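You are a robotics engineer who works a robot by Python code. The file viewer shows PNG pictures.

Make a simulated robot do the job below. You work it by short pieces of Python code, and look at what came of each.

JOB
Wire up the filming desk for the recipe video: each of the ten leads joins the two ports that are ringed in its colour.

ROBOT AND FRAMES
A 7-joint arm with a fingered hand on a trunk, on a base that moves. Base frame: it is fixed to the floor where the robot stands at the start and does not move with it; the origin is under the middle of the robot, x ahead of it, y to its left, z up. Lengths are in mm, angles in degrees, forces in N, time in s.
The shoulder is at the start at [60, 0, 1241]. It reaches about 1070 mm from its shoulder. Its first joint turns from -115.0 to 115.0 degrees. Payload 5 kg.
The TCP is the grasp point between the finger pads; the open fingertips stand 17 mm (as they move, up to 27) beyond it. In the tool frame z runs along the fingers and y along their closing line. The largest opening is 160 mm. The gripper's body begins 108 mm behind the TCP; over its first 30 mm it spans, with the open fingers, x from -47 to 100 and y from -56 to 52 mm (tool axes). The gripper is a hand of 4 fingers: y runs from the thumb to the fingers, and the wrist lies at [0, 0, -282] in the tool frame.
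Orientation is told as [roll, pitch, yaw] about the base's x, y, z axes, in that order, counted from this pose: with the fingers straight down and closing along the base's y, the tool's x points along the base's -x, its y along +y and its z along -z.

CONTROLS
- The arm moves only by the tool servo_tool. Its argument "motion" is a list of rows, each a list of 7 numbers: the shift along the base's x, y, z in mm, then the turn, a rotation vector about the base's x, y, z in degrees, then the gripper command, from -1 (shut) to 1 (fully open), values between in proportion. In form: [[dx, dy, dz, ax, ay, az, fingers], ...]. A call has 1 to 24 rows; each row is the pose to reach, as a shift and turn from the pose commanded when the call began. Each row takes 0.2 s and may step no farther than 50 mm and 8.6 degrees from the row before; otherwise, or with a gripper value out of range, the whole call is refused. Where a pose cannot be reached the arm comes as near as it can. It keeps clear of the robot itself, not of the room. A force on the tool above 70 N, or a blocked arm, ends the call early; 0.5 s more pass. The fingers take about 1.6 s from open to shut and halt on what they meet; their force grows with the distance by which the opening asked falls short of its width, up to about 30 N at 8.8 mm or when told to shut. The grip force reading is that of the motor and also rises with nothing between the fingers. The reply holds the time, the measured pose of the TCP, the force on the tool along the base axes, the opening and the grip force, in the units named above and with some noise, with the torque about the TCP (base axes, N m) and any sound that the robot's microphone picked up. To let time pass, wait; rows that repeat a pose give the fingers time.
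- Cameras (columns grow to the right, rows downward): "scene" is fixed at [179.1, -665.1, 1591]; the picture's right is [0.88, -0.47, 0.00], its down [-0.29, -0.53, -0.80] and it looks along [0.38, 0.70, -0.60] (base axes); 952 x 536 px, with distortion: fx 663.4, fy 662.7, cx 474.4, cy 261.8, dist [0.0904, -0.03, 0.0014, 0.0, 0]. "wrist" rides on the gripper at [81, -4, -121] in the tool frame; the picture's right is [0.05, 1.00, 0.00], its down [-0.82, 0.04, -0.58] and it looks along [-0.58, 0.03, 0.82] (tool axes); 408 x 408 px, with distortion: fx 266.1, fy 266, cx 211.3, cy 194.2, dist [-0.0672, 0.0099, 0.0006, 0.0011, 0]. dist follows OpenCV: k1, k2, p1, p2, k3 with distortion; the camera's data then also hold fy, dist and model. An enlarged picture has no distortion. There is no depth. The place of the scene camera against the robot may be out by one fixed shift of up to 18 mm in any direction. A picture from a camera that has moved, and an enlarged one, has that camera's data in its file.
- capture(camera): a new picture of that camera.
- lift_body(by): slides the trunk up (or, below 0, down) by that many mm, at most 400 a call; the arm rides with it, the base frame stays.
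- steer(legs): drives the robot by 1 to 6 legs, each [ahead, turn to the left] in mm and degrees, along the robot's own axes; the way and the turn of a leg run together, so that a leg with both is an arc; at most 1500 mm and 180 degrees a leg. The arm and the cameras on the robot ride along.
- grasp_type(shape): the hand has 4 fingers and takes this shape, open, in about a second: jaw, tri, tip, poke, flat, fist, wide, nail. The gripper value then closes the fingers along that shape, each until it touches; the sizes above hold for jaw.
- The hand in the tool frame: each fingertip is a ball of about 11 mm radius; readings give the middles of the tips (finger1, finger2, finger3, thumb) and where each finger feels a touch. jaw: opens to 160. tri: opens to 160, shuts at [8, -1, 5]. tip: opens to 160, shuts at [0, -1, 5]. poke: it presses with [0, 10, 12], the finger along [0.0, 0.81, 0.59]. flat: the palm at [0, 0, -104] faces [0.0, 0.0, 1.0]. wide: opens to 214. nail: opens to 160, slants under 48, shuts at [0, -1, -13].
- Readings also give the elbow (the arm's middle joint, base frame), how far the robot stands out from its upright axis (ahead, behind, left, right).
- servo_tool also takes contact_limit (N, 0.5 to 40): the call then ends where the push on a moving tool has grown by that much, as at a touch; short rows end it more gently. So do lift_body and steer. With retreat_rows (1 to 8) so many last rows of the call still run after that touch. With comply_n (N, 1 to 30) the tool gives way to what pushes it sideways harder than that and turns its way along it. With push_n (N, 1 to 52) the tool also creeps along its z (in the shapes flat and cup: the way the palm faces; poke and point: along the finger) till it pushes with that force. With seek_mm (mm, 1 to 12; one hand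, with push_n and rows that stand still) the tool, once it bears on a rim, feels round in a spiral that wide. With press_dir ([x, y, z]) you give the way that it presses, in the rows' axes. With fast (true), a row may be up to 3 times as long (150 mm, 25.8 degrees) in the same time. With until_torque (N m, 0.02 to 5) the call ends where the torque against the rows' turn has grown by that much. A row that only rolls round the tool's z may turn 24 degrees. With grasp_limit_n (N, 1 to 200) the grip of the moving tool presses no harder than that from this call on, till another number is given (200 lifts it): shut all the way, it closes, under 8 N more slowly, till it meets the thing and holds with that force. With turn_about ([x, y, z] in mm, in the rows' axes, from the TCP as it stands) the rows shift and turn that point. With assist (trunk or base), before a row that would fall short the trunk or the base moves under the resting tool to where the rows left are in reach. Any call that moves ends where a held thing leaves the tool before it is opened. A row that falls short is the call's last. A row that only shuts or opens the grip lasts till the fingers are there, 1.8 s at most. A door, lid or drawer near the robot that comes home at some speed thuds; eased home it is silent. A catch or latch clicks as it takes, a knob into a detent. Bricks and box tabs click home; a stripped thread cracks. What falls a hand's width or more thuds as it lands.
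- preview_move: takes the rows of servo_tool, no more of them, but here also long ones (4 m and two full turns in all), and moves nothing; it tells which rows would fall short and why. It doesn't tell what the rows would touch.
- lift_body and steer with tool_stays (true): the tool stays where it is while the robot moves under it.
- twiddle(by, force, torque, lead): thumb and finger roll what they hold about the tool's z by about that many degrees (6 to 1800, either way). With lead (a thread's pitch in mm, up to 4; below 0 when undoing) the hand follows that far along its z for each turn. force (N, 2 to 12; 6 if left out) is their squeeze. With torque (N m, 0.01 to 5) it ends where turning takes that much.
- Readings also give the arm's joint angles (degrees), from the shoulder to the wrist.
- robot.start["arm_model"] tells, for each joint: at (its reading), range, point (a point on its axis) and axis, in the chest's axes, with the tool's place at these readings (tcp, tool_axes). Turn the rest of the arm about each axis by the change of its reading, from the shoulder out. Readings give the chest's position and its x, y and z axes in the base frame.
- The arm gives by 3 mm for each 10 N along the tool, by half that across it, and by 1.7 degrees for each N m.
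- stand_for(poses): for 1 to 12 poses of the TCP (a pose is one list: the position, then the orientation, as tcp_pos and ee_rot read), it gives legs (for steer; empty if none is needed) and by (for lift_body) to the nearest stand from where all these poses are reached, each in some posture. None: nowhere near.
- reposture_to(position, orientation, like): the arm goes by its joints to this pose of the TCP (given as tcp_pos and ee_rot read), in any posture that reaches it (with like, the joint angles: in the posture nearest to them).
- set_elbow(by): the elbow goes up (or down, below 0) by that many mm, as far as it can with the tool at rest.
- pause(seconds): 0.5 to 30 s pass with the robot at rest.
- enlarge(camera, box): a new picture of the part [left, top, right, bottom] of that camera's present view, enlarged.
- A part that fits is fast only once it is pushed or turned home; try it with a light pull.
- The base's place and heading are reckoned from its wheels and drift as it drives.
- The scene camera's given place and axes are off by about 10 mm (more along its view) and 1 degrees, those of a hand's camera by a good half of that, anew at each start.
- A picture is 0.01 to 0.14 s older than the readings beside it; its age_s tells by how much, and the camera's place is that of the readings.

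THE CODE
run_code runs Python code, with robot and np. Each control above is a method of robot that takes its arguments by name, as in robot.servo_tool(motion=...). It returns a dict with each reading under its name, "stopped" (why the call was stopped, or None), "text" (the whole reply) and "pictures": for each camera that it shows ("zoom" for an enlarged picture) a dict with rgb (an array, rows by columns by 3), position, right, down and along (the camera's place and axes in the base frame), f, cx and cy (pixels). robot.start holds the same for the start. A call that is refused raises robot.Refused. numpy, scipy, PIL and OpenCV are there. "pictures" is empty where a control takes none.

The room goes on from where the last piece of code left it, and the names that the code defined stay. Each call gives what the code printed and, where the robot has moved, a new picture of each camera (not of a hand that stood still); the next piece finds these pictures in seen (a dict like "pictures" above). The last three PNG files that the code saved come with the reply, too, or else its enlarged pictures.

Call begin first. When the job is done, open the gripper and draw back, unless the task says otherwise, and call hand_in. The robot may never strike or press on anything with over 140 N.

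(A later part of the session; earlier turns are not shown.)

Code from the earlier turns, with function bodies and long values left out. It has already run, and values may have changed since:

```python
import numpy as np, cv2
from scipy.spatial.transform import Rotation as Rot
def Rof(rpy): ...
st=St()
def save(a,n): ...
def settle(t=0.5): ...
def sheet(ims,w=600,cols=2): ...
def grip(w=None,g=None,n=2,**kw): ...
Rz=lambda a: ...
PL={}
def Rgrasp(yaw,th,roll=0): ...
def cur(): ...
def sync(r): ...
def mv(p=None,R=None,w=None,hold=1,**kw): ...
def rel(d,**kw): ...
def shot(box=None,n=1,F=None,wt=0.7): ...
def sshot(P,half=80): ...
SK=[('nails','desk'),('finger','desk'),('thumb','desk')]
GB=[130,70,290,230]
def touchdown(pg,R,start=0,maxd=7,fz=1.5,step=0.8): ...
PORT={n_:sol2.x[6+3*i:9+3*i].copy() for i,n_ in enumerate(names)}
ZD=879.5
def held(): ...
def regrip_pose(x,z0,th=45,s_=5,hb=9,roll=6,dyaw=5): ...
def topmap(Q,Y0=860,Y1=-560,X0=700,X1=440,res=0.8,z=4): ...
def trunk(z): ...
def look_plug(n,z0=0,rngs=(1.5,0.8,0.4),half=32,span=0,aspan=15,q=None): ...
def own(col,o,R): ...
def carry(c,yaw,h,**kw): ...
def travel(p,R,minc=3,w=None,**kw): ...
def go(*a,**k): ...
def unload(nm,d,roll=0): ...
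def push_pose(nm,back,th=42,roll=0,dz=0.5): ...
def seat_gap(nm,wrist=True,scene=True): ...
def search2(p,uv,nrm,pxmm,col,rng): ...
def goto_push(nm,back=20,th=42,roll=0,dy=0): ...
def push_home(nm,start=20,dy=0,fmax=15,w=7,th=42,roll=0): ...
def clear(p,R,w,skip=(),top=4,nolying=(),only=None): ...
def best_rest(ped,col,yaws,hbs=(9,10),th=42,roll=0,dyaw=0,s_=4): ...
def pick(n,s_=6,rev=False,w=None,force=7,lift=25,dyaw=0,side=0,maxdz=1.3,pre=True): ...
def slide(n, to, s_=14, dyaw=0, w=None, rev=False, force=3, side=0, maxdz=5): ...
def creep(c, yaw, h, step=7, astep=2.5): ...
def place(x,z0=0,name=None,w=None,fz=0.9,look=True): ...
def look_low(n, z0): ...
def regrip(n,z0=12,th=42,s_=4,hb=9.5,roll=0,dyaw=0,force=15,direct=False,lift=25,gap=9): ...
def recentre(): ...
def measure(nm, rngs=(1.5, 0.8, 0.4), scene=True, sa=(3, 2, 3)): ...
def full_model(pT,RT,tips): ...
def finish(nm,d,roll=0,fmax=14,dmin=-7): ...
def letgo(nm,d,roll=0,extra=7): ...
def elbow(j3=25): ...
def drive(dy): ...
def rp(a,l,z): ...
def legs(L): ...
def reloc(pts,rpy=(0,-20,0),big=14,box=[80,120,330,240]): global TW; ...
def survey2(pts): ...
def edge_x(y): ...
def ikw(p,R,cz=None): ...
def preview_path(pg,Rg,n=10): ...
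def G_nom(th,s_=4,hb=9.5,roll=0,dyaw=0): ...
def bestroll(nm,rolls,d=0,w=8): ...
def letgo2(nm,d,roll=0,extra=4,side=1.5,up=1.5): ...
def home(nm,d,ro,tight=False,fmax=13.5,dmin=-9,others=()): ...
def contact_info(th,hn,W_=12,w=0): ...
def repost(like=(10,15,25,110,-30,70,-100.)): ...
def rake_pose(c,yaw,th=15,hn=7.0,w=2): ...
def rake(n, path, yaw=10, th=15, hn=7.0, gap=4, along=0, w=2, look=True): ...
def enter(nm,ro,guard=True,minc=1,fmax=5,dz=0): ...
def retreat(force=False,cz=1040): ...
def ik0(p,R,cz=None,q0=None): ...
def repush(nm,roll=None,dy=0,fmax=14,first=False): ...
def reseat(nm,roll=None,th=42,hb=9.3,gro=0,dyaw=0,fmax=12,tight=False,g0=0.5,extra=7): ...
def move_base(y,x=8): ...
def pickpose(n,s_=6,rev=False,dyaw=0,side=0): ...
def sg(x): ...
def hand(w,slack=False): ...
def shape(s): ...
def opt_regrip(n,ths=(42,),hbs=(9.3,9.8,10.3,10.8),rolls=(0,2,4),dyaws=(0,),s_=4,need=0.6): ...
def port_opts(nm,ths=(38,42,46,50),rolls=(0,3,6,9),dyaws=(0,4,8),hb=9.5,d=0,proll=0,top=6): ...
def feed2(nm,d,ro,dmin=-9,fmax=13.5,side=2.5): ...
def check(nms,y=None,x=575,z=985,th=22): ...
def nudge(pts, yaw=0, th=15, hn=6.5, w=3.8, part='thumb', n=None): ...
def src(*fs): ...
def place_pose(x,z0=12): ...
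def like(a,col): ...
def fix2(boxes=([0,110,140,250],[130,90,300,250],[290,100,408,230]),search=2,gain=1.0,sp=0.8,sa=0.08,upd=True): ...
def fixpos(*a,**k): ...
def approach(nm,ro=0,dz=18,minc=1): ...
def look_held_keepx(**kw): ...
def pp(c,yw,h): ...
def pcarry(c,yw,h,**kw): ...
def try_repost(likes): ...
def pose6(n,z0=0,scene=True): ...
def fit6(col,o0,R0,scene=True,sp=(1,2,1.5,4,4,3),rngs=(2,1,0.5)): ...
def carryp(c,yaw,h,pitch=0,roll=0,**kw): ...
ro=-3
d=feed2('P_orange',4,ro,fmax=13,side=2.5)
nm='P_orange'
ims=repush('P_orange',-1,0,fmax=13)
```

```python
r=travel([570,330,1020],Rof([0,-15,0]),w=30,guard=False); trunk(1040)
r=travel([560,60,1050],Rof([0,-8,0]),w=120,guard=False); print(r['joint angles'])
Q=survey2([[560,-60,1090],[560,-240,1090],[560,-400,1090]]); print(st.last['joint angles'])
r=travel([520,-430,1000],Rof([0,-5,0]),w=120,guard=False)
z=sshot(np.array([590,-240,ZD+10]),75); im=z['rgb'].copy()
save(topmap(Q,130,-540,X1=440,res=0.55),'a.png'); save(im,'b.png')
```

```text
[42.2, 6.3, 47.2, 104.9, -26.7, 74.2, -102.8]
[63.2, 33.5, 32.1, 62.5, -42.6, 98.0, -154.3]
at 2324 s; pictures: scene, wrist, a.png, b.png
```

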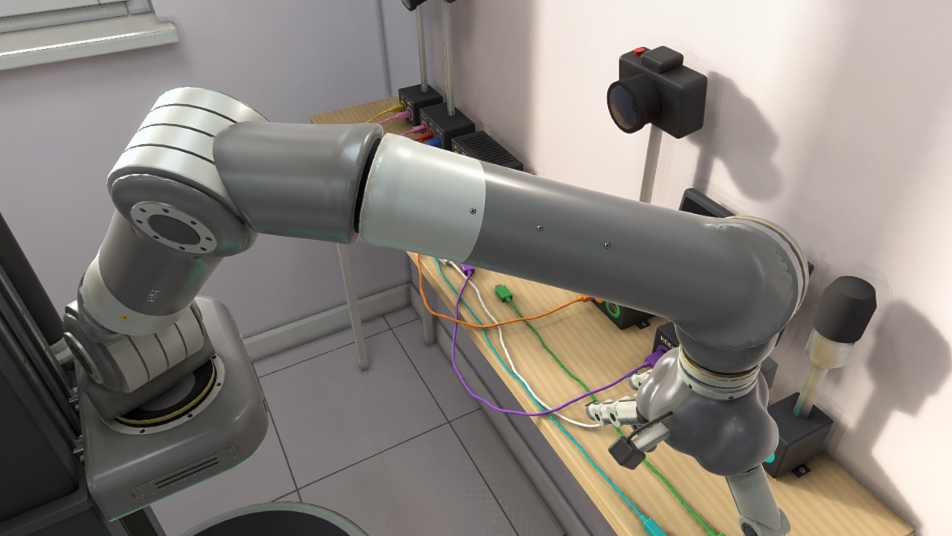

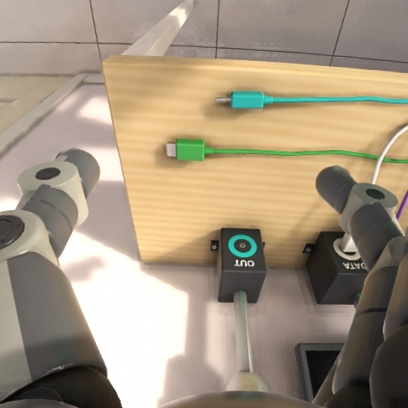

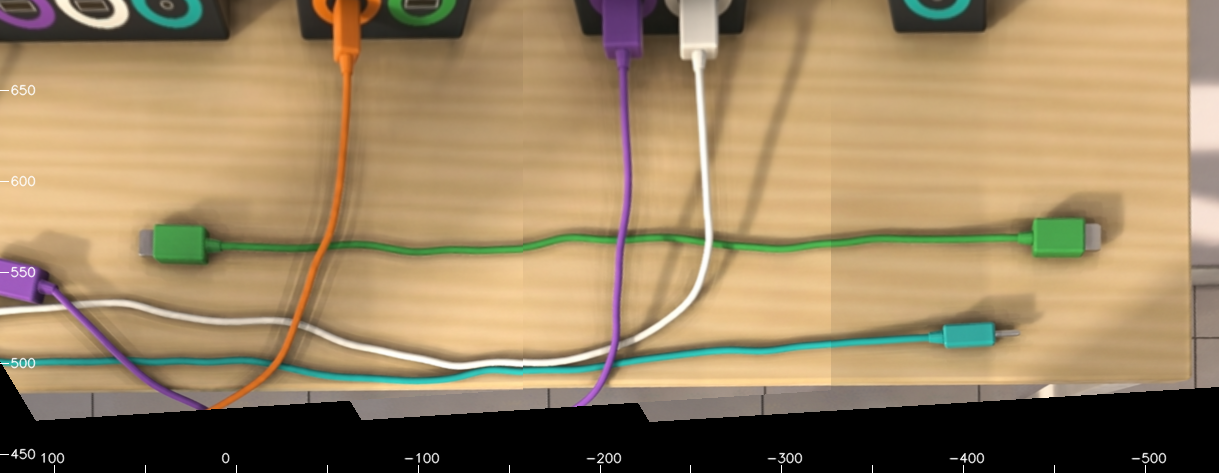

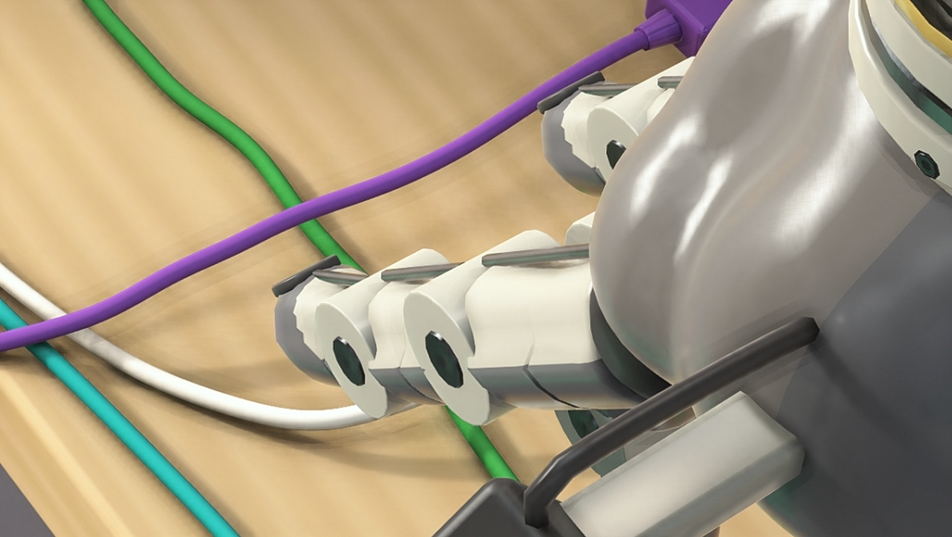

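```python
def nailpose(c,yaw,th,roll,hn,w,part='thumb'):
    R=Rgrasp(yaw,th,roll); N=hand(w)['nails']; X=N[:,:3]@R.T; z=hn-(X[:,2]-N[:,3]).min(); cc=(X[8:13] if part=='thumb' else X[:5]).mean(0)*[1,1,0]
    return np.array([c[0],c[1],ZD+z])-cc,R
def pushcable(pts,yaw=0,th=0,roll=9,w=8,hn=1.0):
    st.n=''; st.slack=False; P=[nailpose(c,yaw,th,roll,0,w)[0] for c in pts]; R=nailpose(pts[0],yaw,th,roll,0,w)[1]
    for p in P: print(clear(p+[0,0,1],R,w,skip=[('nails','desk'),('thumb','desk')],top=3))
    r=travel(P[0]+[0,0,45],R,w=w,guard=False); print(r['joint angles']); r=mv(P[0]+[0,0,8],R,step=8); r=touchdown(P[0],R,4,maxd=8,fz=1.0); dz=cur()[0][2]-P[0][2]+hn+0.2
    r=rel([0,0,hn+0.2],hold=2); ims=[shot(GB)['rgb']]
    for p in P[1:]:
        r=mv(p+[0,0,dz],R,step=4,hold=2); print(r['mean force'],r.get('touch')); ims.append(shot(GB)['rgb'])
        if np.linalg.norm(r['mean force'])>4: break
    d=P[-2]-P[-1]; r=rel(5*d/np.linalg.norm(d),step=3); r=rel([0,0,45],step=8); return ims
r=travel([540,-300,1000],Rgrasp(0,0,9),w=14,guard=False); settle(0.5)
ims=pushcable([(546,-308),(570,-308),(590,-308),(604,-308)])
save(sheet(ims,400,4),'a.png')
```

```text
[(10.9, 'finger', 'desk'), (49.2, 'thumb', 'teal-boot'), (51.5, 'thumb', 'teal-')]
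[(10.9, 'finger', 'desk'), (48.6, 'body', 'mic'), (52.8, 'idleF', 'desk')]
[(10.9, 'finger', 'desk'), (29.9, 'body', 'mic'), (35.0, 'body', 'mon')]
[(10.9, 'finger', 'desk'), (17.6, 'body', 'mic'), (21.0, 'body', 'mon')]
[62.7, 35.4, 34.3, 83.0, -35.3, 86.6, -142.7]
down -0.1 w 6.7 gf 0.0 F [0.61, -0.54, 1.15] tips [0.5, 15.4, 7.9] [-0.2, -16.0, 4.0] [30.2, 124.7, -14.7] touch [None, None, None, [-0.5, -19.7, 18.7]] 
[0.07, 0.17, 0.43] None
[-0.01, -0.17, 0.07] None
[-0.21, -0.16, 0.25] None
at 2341 s; pictures: scene, wrist, a.png
```

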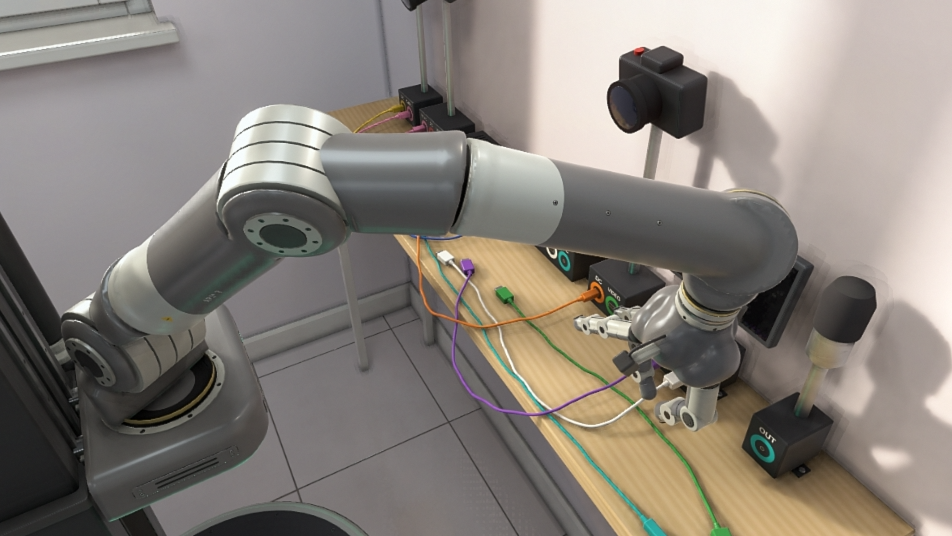

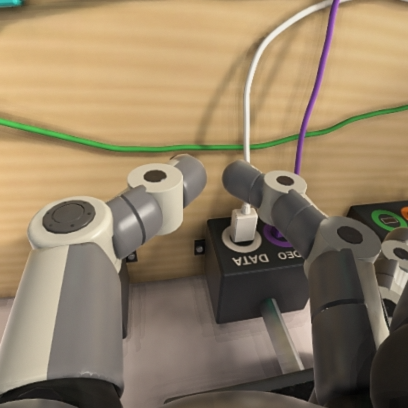

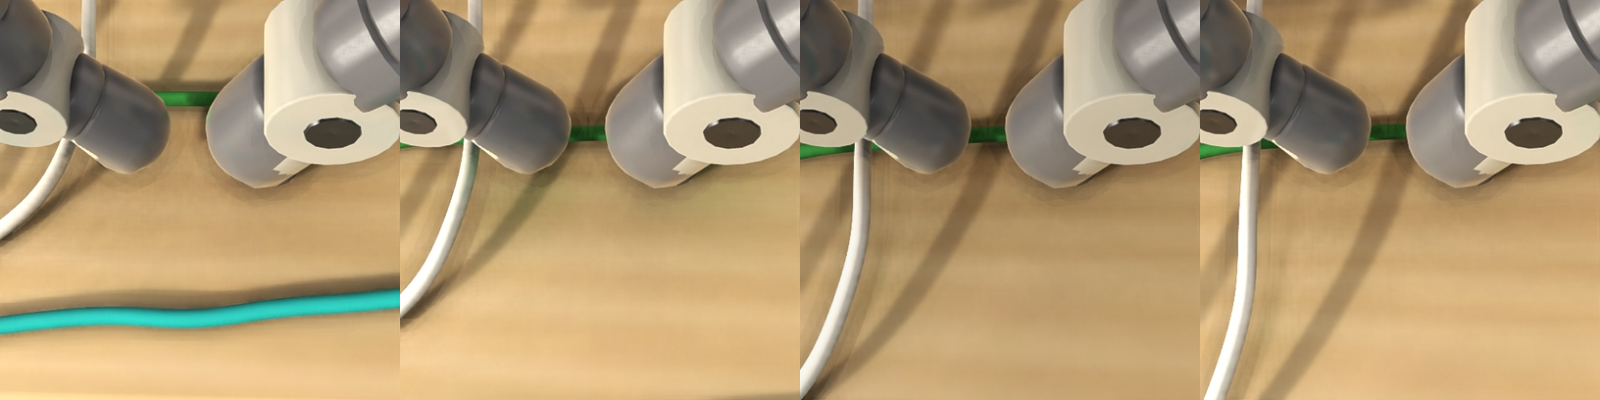

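```python
r=travel([555,-150,990],Rgrasp(0,0,9),guard=False)
ims=pushcable([(548,-160),(580,-160),(604,-160)])
r=travel([540,-200,1080],Rof([0,-8,0]),w=160,guard=False)
Q=survey2([[560,-380,1090],[560,-220,1090],[560,-40,1090]]); print(st.last['joint angles'])
save(topmap(Q,180,-540,X1=440,res=0.55),'a.png')
```

```text
[(10.9, 'finger', 'desk'), (51.2, 'idleF', 'green+boot'), (52.8, 'idleF', 'desk')]
[(10.9, 'finger', 'desk'), (44.1, 'idleF', 'boot_B_orange'), (45.0, 'body', 'mon')]
[(10.9, 'finger', 'desk'), (21.0, 'body', 'mon'), (31.0, 'thumb', 'boot_M_purple')]
[57.8, 24.8, 38.7, 99.9, -26.1, 75.5, -128.6]
down -0.2 w 7.8 gf 0.2 F [0.45, -0.48, 2.0] tips [0.5, 15.4, 7.9] [-0.2, -15.5, 3.8] [30.2, 124.7, -14.7] touch [None, None, None, [4.2, -18.6, 19.0]] 
[-0.43, 0.22, 0.23] None
[-0.77, -0.24, 0.76] None
[49.5, 5.5, 41.7, 99.4, -26.5, 81.4, -119.0]
at 2362 s; pictures: scene, wrist, a.png
```

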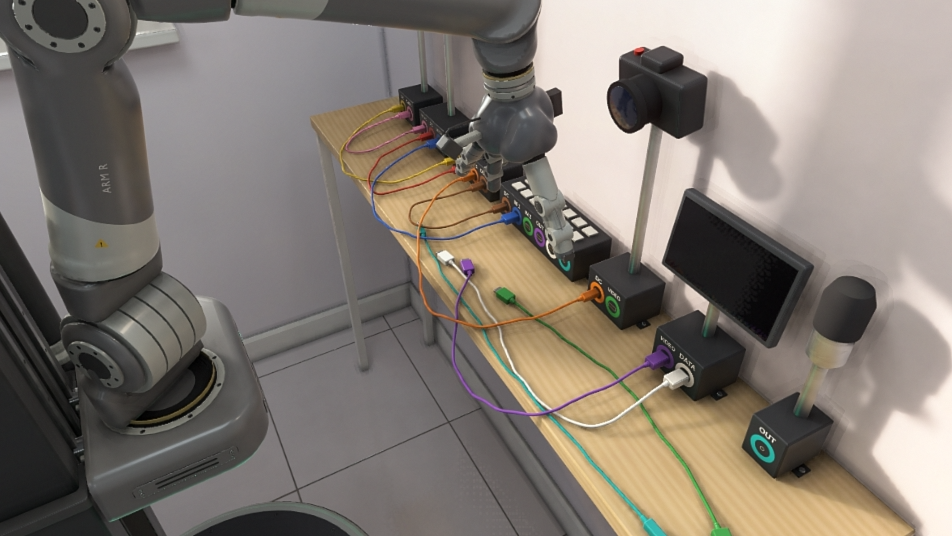

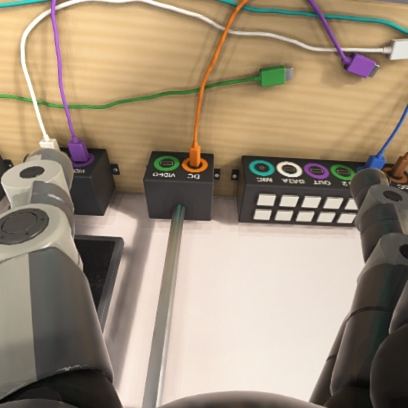

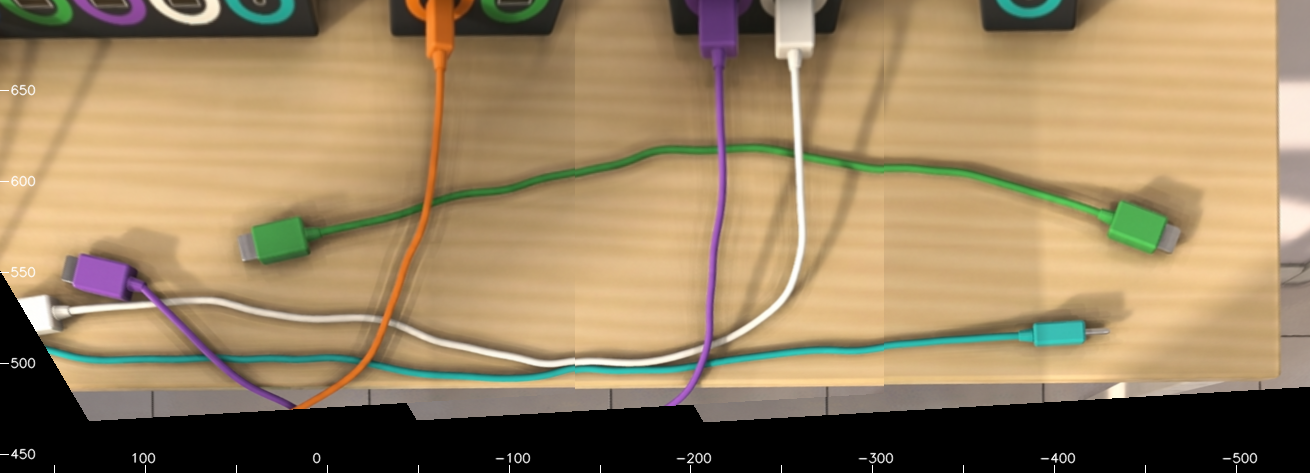

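```python
PL['green+']=np.array([567,25,102.]); PL['green+'],i0=look_plug('green+',span=8,aspan=15)
r=travel([545,-420,1000],Rof([0,-5,-40]),w=110,guard=False); print(r['joint angles']); sync(settle(0.5)); fixpos()
PL['green-']=np.array([575,-445,-112.]); PL['green-'],i1=look_plug('green-',span=8,aspan=15); PL['teal-'],i2=look_plug('teal-',span=4,aspan=8)
pg,Rg=pickpose('green-',8); print(clear(pg,Rg,28,SK,nolying=['green-'],top=3),ik0(pg,Rg,1040))
st.col='green'; out=port_opts('B_green',ths=(38,42,46,50),rolls=(3,6,9,12),dyaws=(3,6,9),hb=9.7,d=2,top=6)
out=best_rest('teal-','green',[-120,-110,-100,-90],hbs=(9.7,),roll=7,dyaw=6)
for o_ in out[:5]: print(np.round(o_[0],1),o_[1:5],o_[5].round(1),o_[6])
save(sheet([i0['im'],i1['im'],i2['im']],300,4),'a.png')
```

```text
look green+ [567.23  25.2  102.65] d [0.23 0.2  0.65] 136 148 0.9679093956947327
[60.4, 34.9, 24.5, 71.6, -38.9, 84.8, -109.7]
fix2 [ 0.05 -0.47  0.64] [-0.05 -0.15  0.04] [('X_teal', 0.42)]
look green- [ 574.05 -443.81 -110.91] d [-0.95  1.19  1.09] 137 142 0.9651180505752563
look teal- [ 516.11 -401.44  -86.97] d [ 0.46  0.65 -0.34] 118 121 0.9939882159233093
[(19.2, 'thumb', 'teal-'), (19.6, 'thumb', 'teal-pin'), (23.6, 'idleR', 'X')] ([56, 48, 24, 62, -43, 85, -36], np.float64(0.0))
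(38, 12, 9, [(2.9, 'finger', 'plug_B_orange'), (4.5, 'nails', 'plug_B_orange')])
(42, 12, 9, [(2.9, 'finger', 'plug_B_orange'), (4.4, 'nails', 'plug_B_orange')])
(46, 12, 9, [(2.8, 'finger', 'plug_B_orange'), (4.4, 'nails', 'plug_B_orange')])
(50, 12, 9, [(2.8, 'finger', 'plug_B_orange'), (4.3, 'nails', 'plug_B_orange')])
(38, 12, 6, [(2.4, 'finger', 'plug_B_orange'), (4.4, 'nails', 'plug_B_orange')])
(42, 12, 6, [(2.3, 'finger', 'plug_B_orange'), (4.4, 'nails', 'plug_B_orange')])
4.3 (-90, 9.7, 0, np.float64(0.0)) [ 516.1 -401.4  -90. ] (4.3, 'thumb', 'teal-')
4.2 (-90, 9.7, -1.5, np.float64(0.0)) [ 516.1 -399.9  -90. ] (4.2, 'thumb', 'teal-')
4.2 (-90, 9.7, -3, np.float64(0.0)) [ 516.1 -398.4  -90. ] (4.2, 'thumb', 'teal-')
2.8 (-110, 9.7, -3, np.float64(-2.0)) [ 515.3 -397.9 -110. ] (2.8, 'thumb', 'teal-')
2.7 (-110, 9.7, -1.5, np.float64(-2.0)) [ 514.7 -399.3 -110. ] (2.7, 'thumb', 'teal-')
at 2366 s; pictures: scene, wrist, a.png
```

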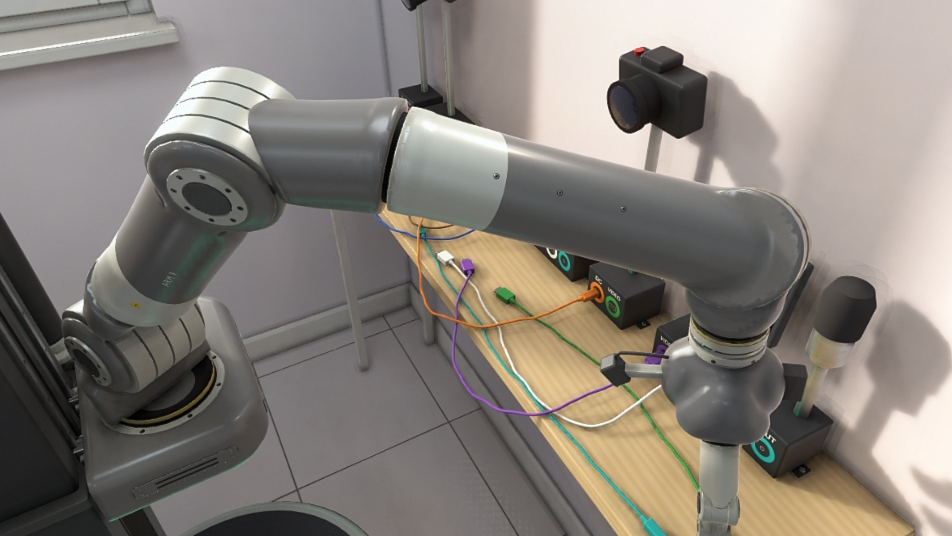

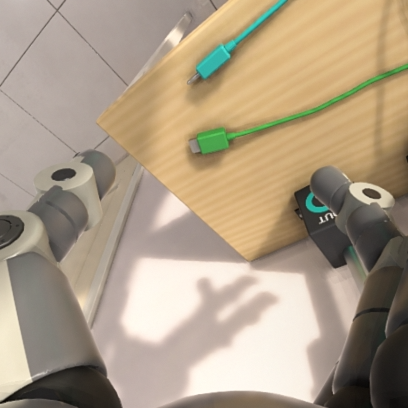

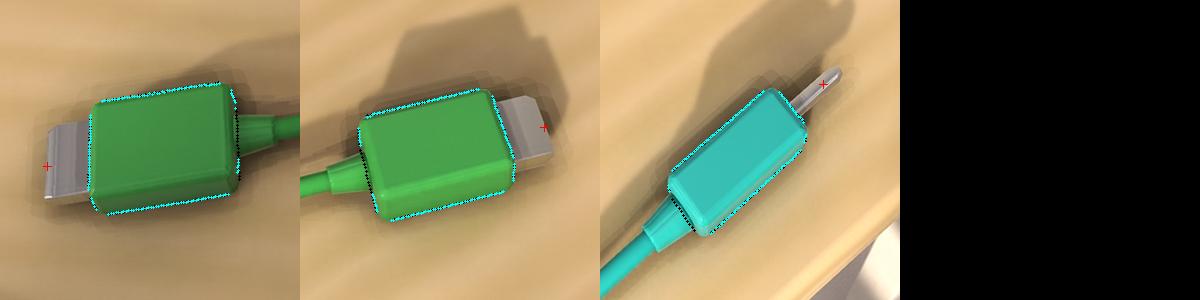

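```python
r=grip(28); st.w=28; settle(0.8)
r=travel(pg+[-15,5,60],Rg,guard=False); print(r['joint angles'])
ims=pick('green-',s_=8,w=28,lift=24)
r=creep([540,-425],-114,38); r=creep([518,-410],-116,36)
out=best_rest('teal-','green',[-125,-120,-115],hbs=(9.7,),roll=7,dyaw=6)
for o_ in out[:5]: print(np.round(o_[0],1),o_[1:5],o_[5].round(1),o_[6],clear(*regrip_pose(o_[5],12,42,4,9.7,7,6),28,top=2))
save(sheet(ims+[shot(GB)['rgb']],400,4),'a.png')
```

```text
[50.8, 42.4, 11.5, 62.7, -34.5, 90.0, -44.4]
[(19.2, 'thumb', 'teal-'), (19.6, 'thumb', 'teal-pin')]
look green- [ 574.62 -445.21 -110.58] d [ 0.57 -1.4   0.33] 129 136 0.9723057150840759
down -0.2 w 28.3 gf 0.1 F [-0.13, -0.35, 2.19] tips [0.0, 25.2, 5.8] [0.5, -26.3, 4.0] [29.7, 123.9, -14.6] touch [None, None, None, [0.2, -30.0, 19.3]] 
shut w 15.6 gf 6.6 F [-1.2, 0.51, 2.9] tips [0.0, 16.8, 5.2] [-1.1, -21.1, 4.6] [30.6, 97.8, 4.4] touch [None, [-0.3, 8.8, 7.8], None, [0.0, -15.1, 10.7]] 
lifted w 15.5 6.7 [0.32, -0.1, -0.24]
held d [-0.92 -0.05 -0.48] [-0.07  1.17 -0.19] 77 92 sd [0.1 0.7 1.2 1.2 0.4]
creep [540, -425] w 15.5 6.9 [0.6, 0.9, 0.2]
creep [518, -410] w 15.5 6.8 [-0.8, 0.2, -0.5]
2.3 (-115, 9.7, -3, np.float64(-2.0)) [ 515.6 -397.9 -115. ] (2.3, 'thumb', 'teal-') [(1.9, 'nails', 'desk'), (6.4, 'thumb', 'teal-')]
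2.1 (-115, 9.7, -1.5, np.float64(-2.0)) [ 514.9 -399.2 -115. ] (2.1, 'thumb', 'teal-') [(1.9, 'nails', 'desk'), (6.3, 'thumb', 'teal-')]
2.0 (-125, 9.7, -3, np.float64(-4.0)) [ 514.6 -396.7 -125. ] (2.0, 'thumb', 'teal-boot') [(1.9, 'nails', 'desk'), (5.3, 'thumb', 'teal-boot')]
1.9 (-120, 9.7, -3, np.float64(-2.0)) [ 515.9 -397.8 -120. ] (1.9, 'thumb', 'teal-') [(1.9, 'nails', 'desk'), (5.4, 'thumb', 'teal-boot')]
1.6 (-120, 9.7, -1.5, np.float64(-2.0)) [ 515.1 -399.1 -120. ] (1.6, 'thumb', 'teal-') [(1.9, 'nails', 'desk'), (5.7, 'thumb', 'teal-')]
at 2386 s; pictures: scene, wrist, a.png
```

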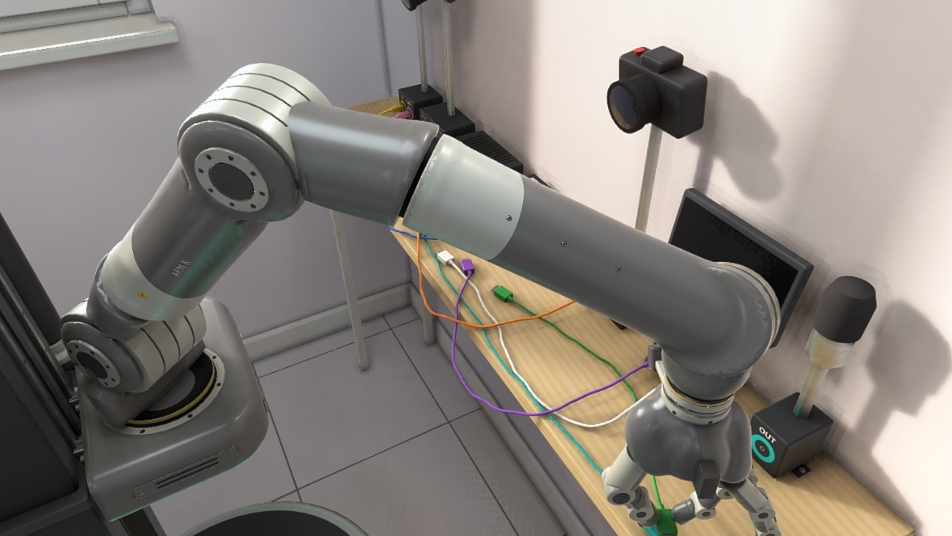

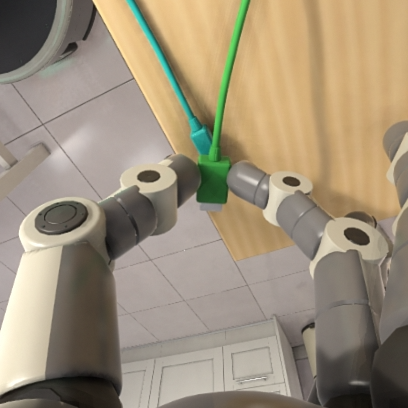

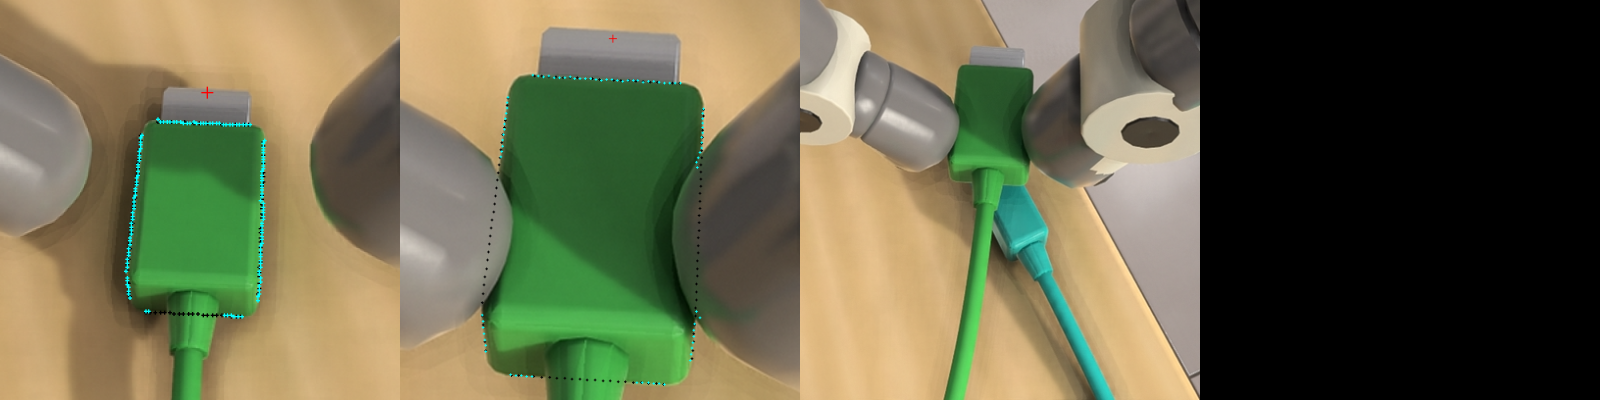

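```python
x=np.array([515.4,-399.6,-117]); r=creep(x[:2],x[2],33); sync(settle(0.5))
ims=place(x,12,name='green-')
save(sheet(ims+[shot(GB)['rgb'],sshot([516,-402,ZD+15],40)['rgb']],400,4),'a.png'); print(PL['green-'])
print(ik0(*regrip_pose(PL['green-'],12,42,4,9.7,8,7),980),ik0(*regrip_pose(PL['green-'],12,42,4,9.7,8,7),1040),clear(*regrip_pose(PL['green-'],12,42,4,9.7,8,7),28,nolying=['green-'],top=4))
```

```text
creep [ 515.4 -399.6] w 15.5 7.0 [0.0, 0.1, -0.7]
held d [-0.04  0.01  0.05] [-0.27 -1.08 -0.26] 76 93 sd [0.1 0.7 1.2 1.4 0.4]
set down at -1.1 [-0.04, 0.11, 1.93]
look green- [ 514.09 -399.42 -125.77] d [-1.31  0.18 -8.77] 88 135 0.9099900126457214
[ 514.09 -399.42 -125.77]
([34, 28, 10, 96, -76, 75, 17], np.float64(0.0)) ([34, 33, 10, 98, -78, 70, 25], np.float64(0.0)) [(1.4, 'nails', 'desk'), (5.1, 'thumb', 'teal-boot'), (5.5, 'thumb', 'teal-'), (6.3, 'thumb', 'desk')]
at 2396 s; pictures: scene, wrist, a.png
```

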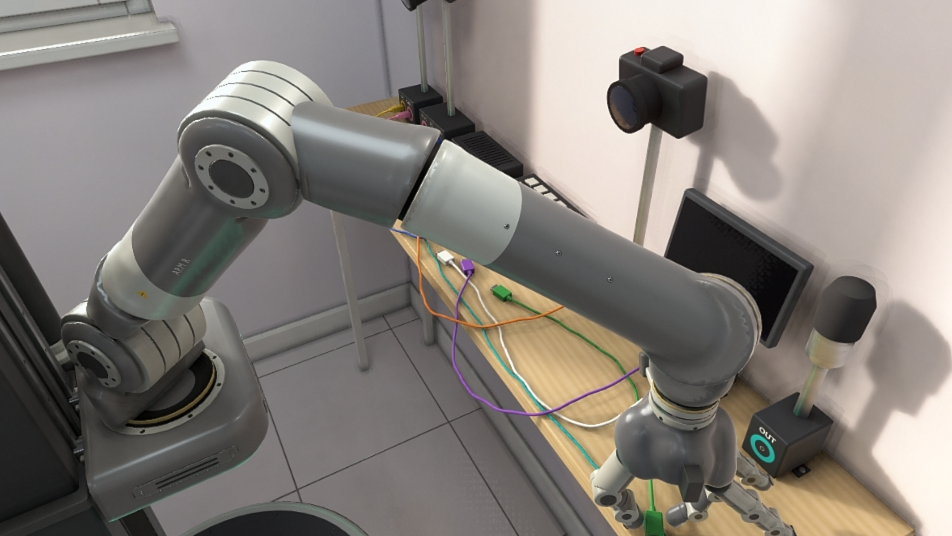

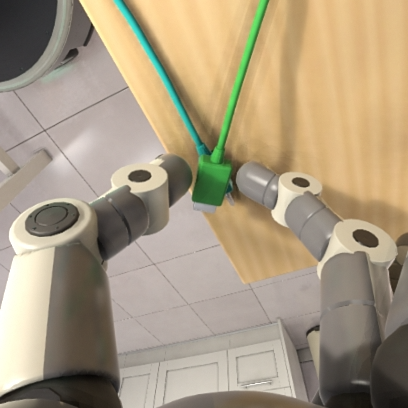

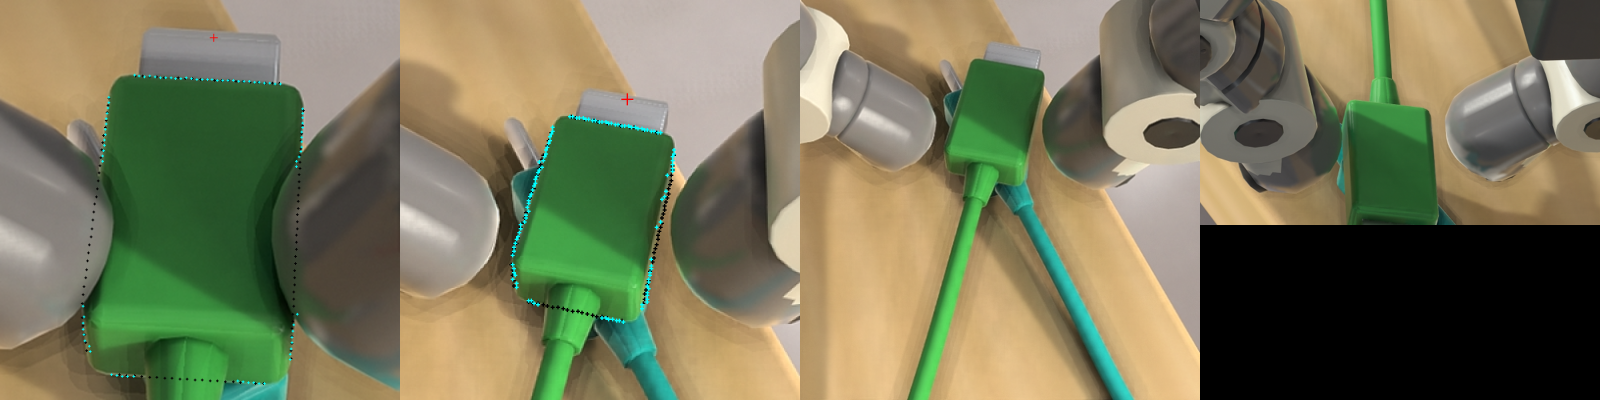

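```python
r=grip(30); st.w=30; r=rel([0,0,35],step=8); r=mv(cur()[0]+[5,8,5],Rgrasp(-122,15,2),w=40,step=8); trunk(990); sync(settle(0.5)); sync(settle(0.5))
x0=PL['green-']; o6,Rp6=np.array([x0[0],x0[1],ZD+18])+Rz(x0[2])@[14,0,0],Rz(x0[2])
o6,Rp6,ims=fit6('green',o6,Rp6,scene=False,sp=(2,2,0.7,5,8,6),rngs=(2.5,1.5,0.8,0.4))
print((o6-Rp6@[14,0,0]-[0,0,ZD]).round(1),Rot.from_matrix(Rp6).as_euler('ZYX',degrees=True).round(1))
save(sheet(ims+[shot(GB)['rgb'],sshot([516,-402,ZD+15],40)['rgb']],400,4),'a.png')
```

```text
fit6 [-0.6  0.  -0.2 -0.   0.1  0. ] [(134, 134)] 129
[ 514.5 -398.9   17.8] [-125.8    0.     0.1]
at 2402 s; pictures: scene, wrist, a.png
```

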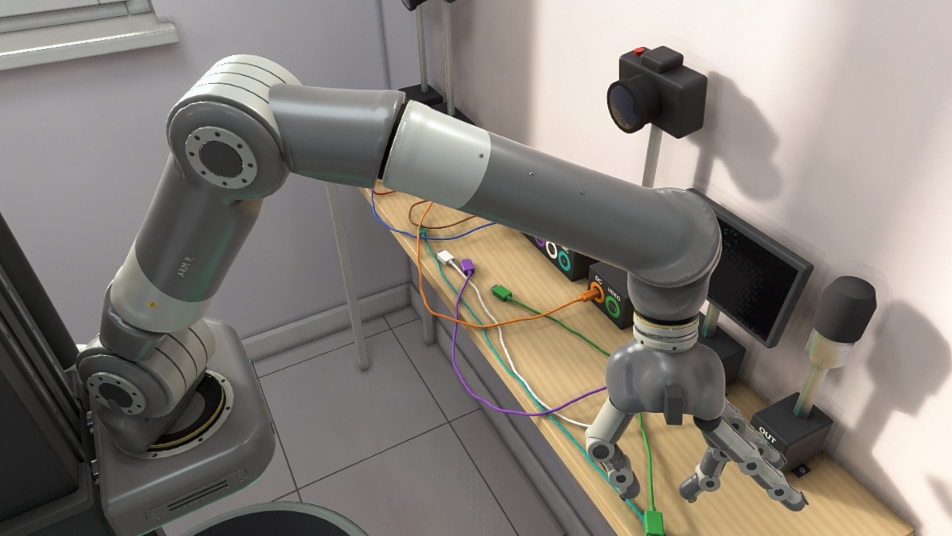

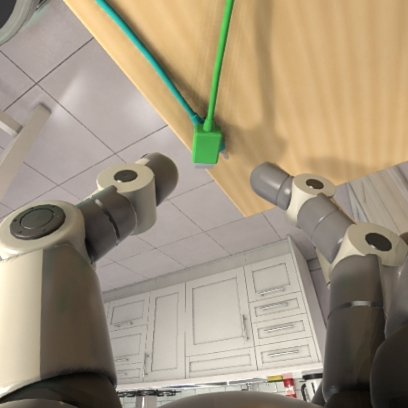

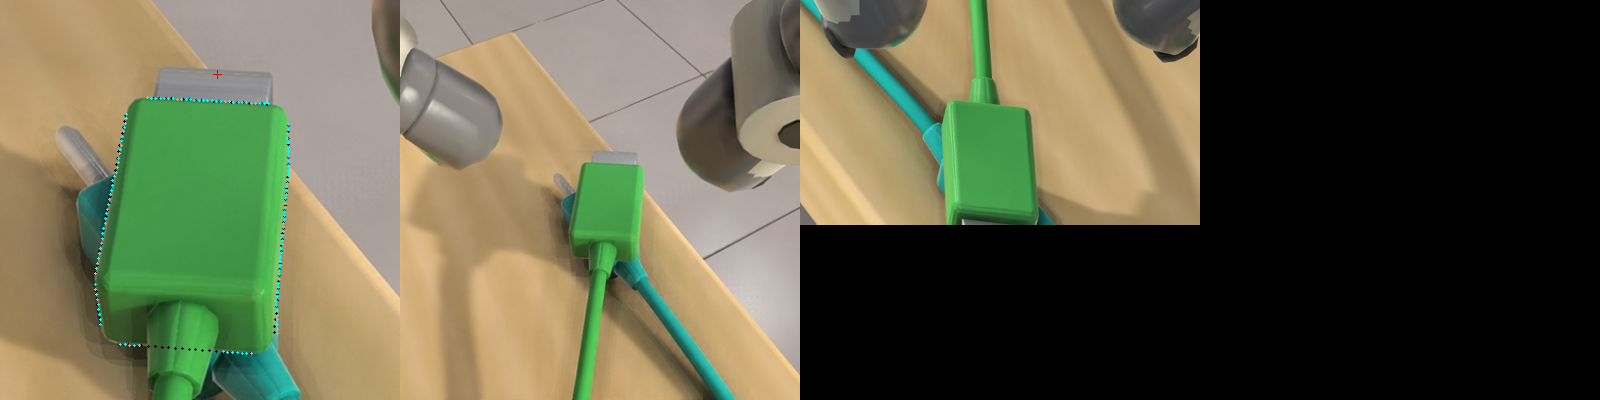

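```python
PL['green-']=np.array([514.5,-398.9,-125.8])
ims=regrip('green-',12,th=42,s_=4,hb=9.8,roll=7,dyaw=6,force=14,direct=False)
save(sheet(ims+[shot(GB)['rgb']],400,3),'a.png'); print(st.last['joint angles'],st.last['grip_width'],st.last['finger_force'])
```

```text
[(4.9, 'thumb', 'teal-boot'), (5.8, 'thumb', 'teal-'), (8.8, 'idleRs', 'desk')]
look green- [ 514.53 -398.64 -125.17] d [0.03 0.26 0.63] 118 123 0.9364514946937561
low green- [-0.02 -0.37 -0.54  0.11  0.12  0.11] 71 100
at plug [0.39, 0.0, 0.18] None [23.9, 29.7, -2.9, 96.2, -69.0, 70.6, 16.0]
low green- [ 0.03  0.46 -0.62 -0.32  0.02  0.05] 74 102
shut w 15.2 gf 13.7 F [-0.2, -0.2, 0.05] tips [-0.2, 16.5, 5.7] [-0.3, -20.0, 4.0] [30.7, 95.2, 5.1] touch [None, [-1.3, 8.7, 4.9], None, [0.3, -9.7, 5.2]] 
held d [0.25 0.15 0.66] [ 2.28 -0.46  1.32] 48 51 sd [0.4 0.3 0.8 0.5 0.9]
[25.0, 27.7, -1.4, 94.9, -69.5, 73.7, 12.6] 15.2 14.0
at 2411 s; pictures: scene, wrist, a.png
```

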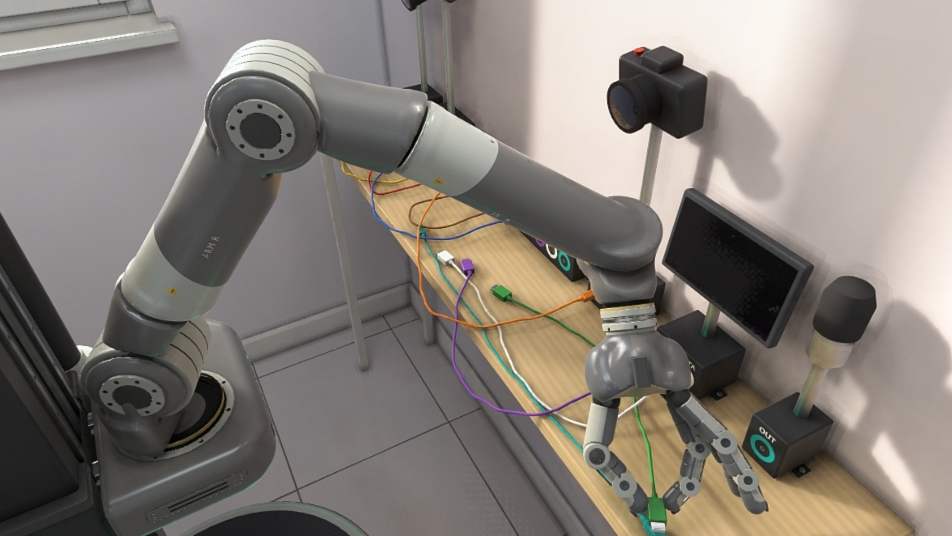

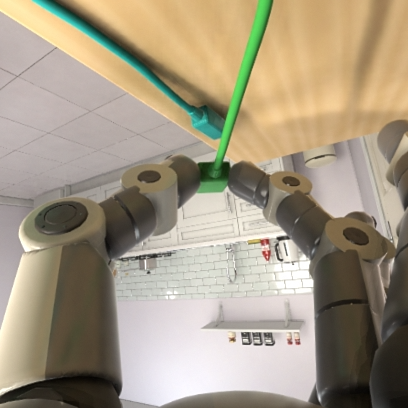

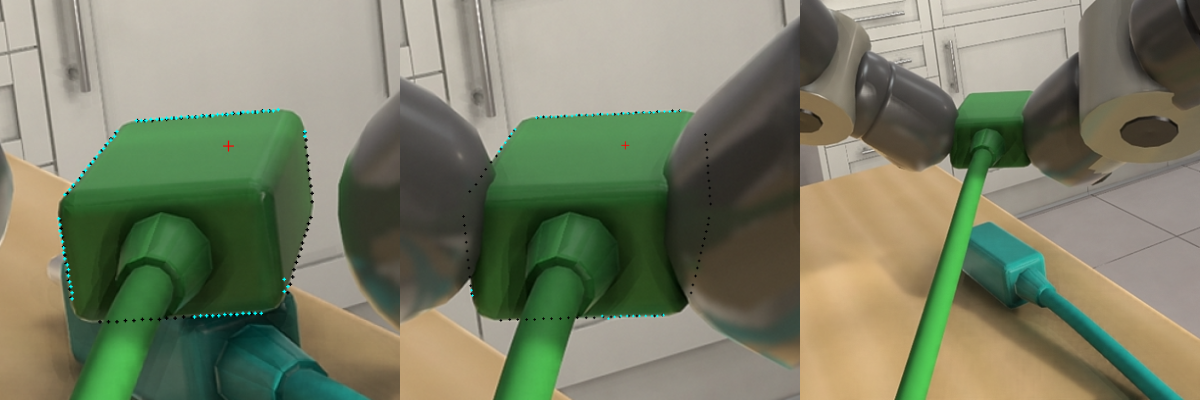

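```python
r=carryp([555,-440],-105,60,step=8); r=carryp([600,-490],-90,60,step=8)
ims=[sshot(np.array([590,-40,ZD]),110)['rgb']]
r=carryp([612,-560],-90,60,step=6); print(r['wrist_force'])
ims+=[sshot(np.array([590,-90,ZD]),110)['rgb']]
save(sheet(ims,700,2),'a.png')
```

```text
Traceback (most recent call last):
  File "code292", line 1, in <module>
    r=carryp([555,-440],-105,60,step=8); r=carryp([600,-490],-90,60,step=8)
  File "code278", line 4, in carryp
    r=travel(pg,Rg,guard=False,**kw); print(c,yaw,h,r['joint angles'],r['grip_width']); return r
  File "code52", line 8, in travel
    if c[0]<min(minc,c0-0.5): raise RuntimeError('path %s at %.2f'%(c,t))
                              ^^^^^^^^^^^^^^^^^^^^^^^^^^^^^^^^^^^^^^^^^^^
RuntimeError: path (-0.2, 'idleR', 'X') at 0.80
at 2411 s; pictures: scene, wrist
```

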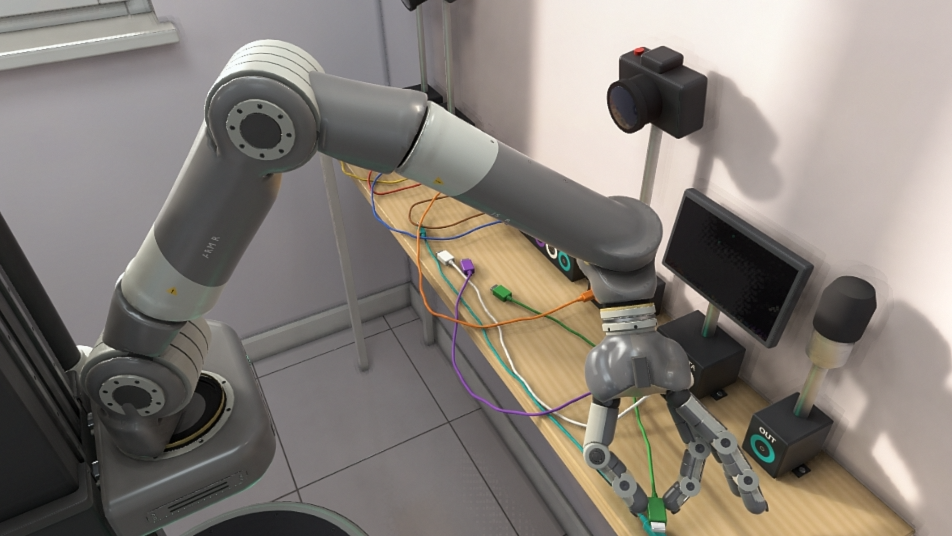

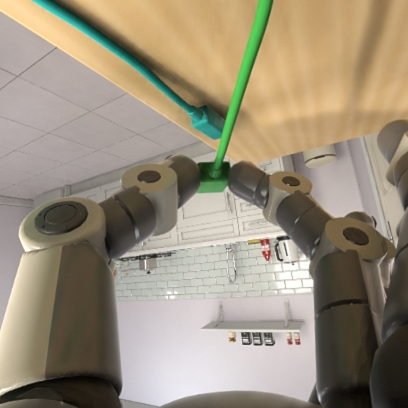

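```python
r=carryp([525,-440],-112,70,step=8); r=carryp([555,-495],-98,75,step=8)
ims=[sshot(np.array([590,-40,ZD]),110)['rgb']]
r=carryp([595,-555],-88,75,step=6); print(r['wrist_force'])
ims+=[sshot(np.array([590,-90,ZD]),110)['rgb']]
save(sheet(ims,700,2),'a.png')
```

```text
[525, -440] -112 70 [30.2, 25.0, -0.3, 94.2, -67.2, 65.0, 0.1] 15.2
[555, -495] -98 75 [37.6, 26.5, 1.9, 91.1, -62.5, 51.5, -11.9] 15.2
[595, -555] -88 75 [44.9, 32.9, 6.0, 80.9, -56.2, 45.0, -26.8] 15.2
[0.4, 0.6, -0.9]
at 2418 s; pictures: scene, wrist, a.png
```

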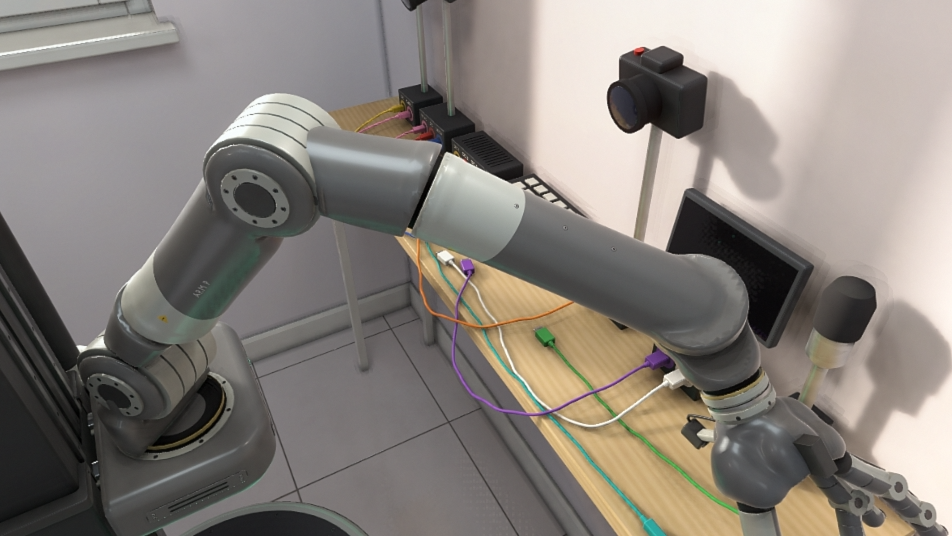

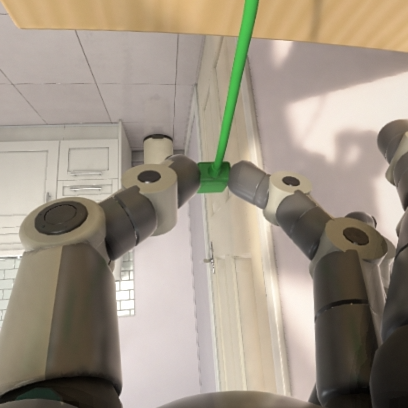

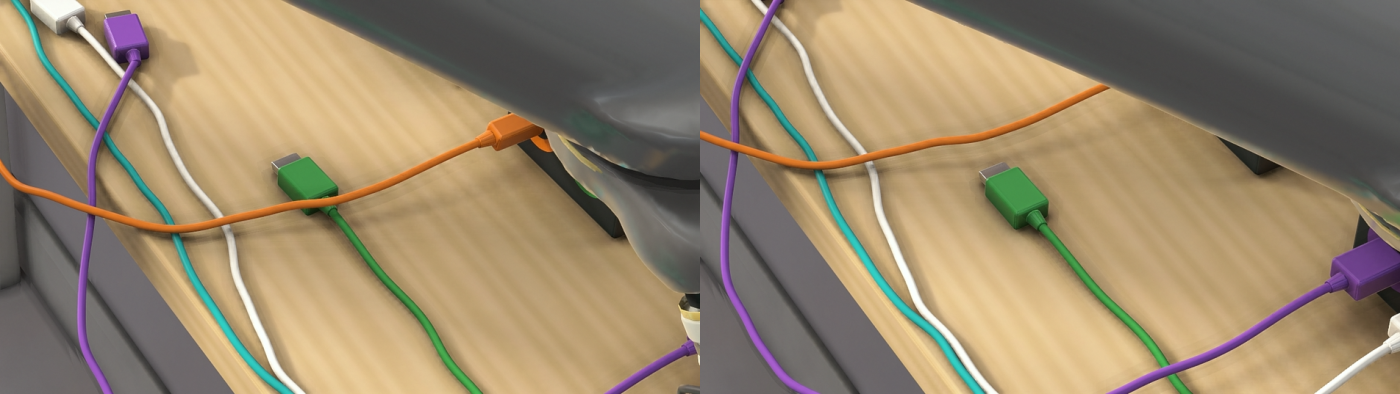

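```python
r=carryp([635,-575],-58,70,step=6); r=carryp([655,-630],-48,65,step=6)
ims=[sshot(np.array([590,-210,ZD]),100)['rgb']]
r=carryp([658,-680],-48,65,step=5); print(r['wrist_force'])
ims+=[sshot(np.array([590,-230,ZD]),100)['rgb']]
save(sheet(ims,700,2),'a.png')
```

```text
[635, -575] -58 70 [67.9, 37.7, 29.6, 78.4, -40.7, 32.5, -68.7] 15.2
[655, -630] -48 65 [73.7, 50.3, 39.9, 61.8, -38.3, 41.0, -93.8] 14.1
[658, -680] -48 65 [70.5, 58.7, 39.9, 45.0, -39.1, 50.0, -103.5] 14.1
[0.1, -0.5, -1.1]
at 2425 s; pictures: scene, wrist, a.png
```

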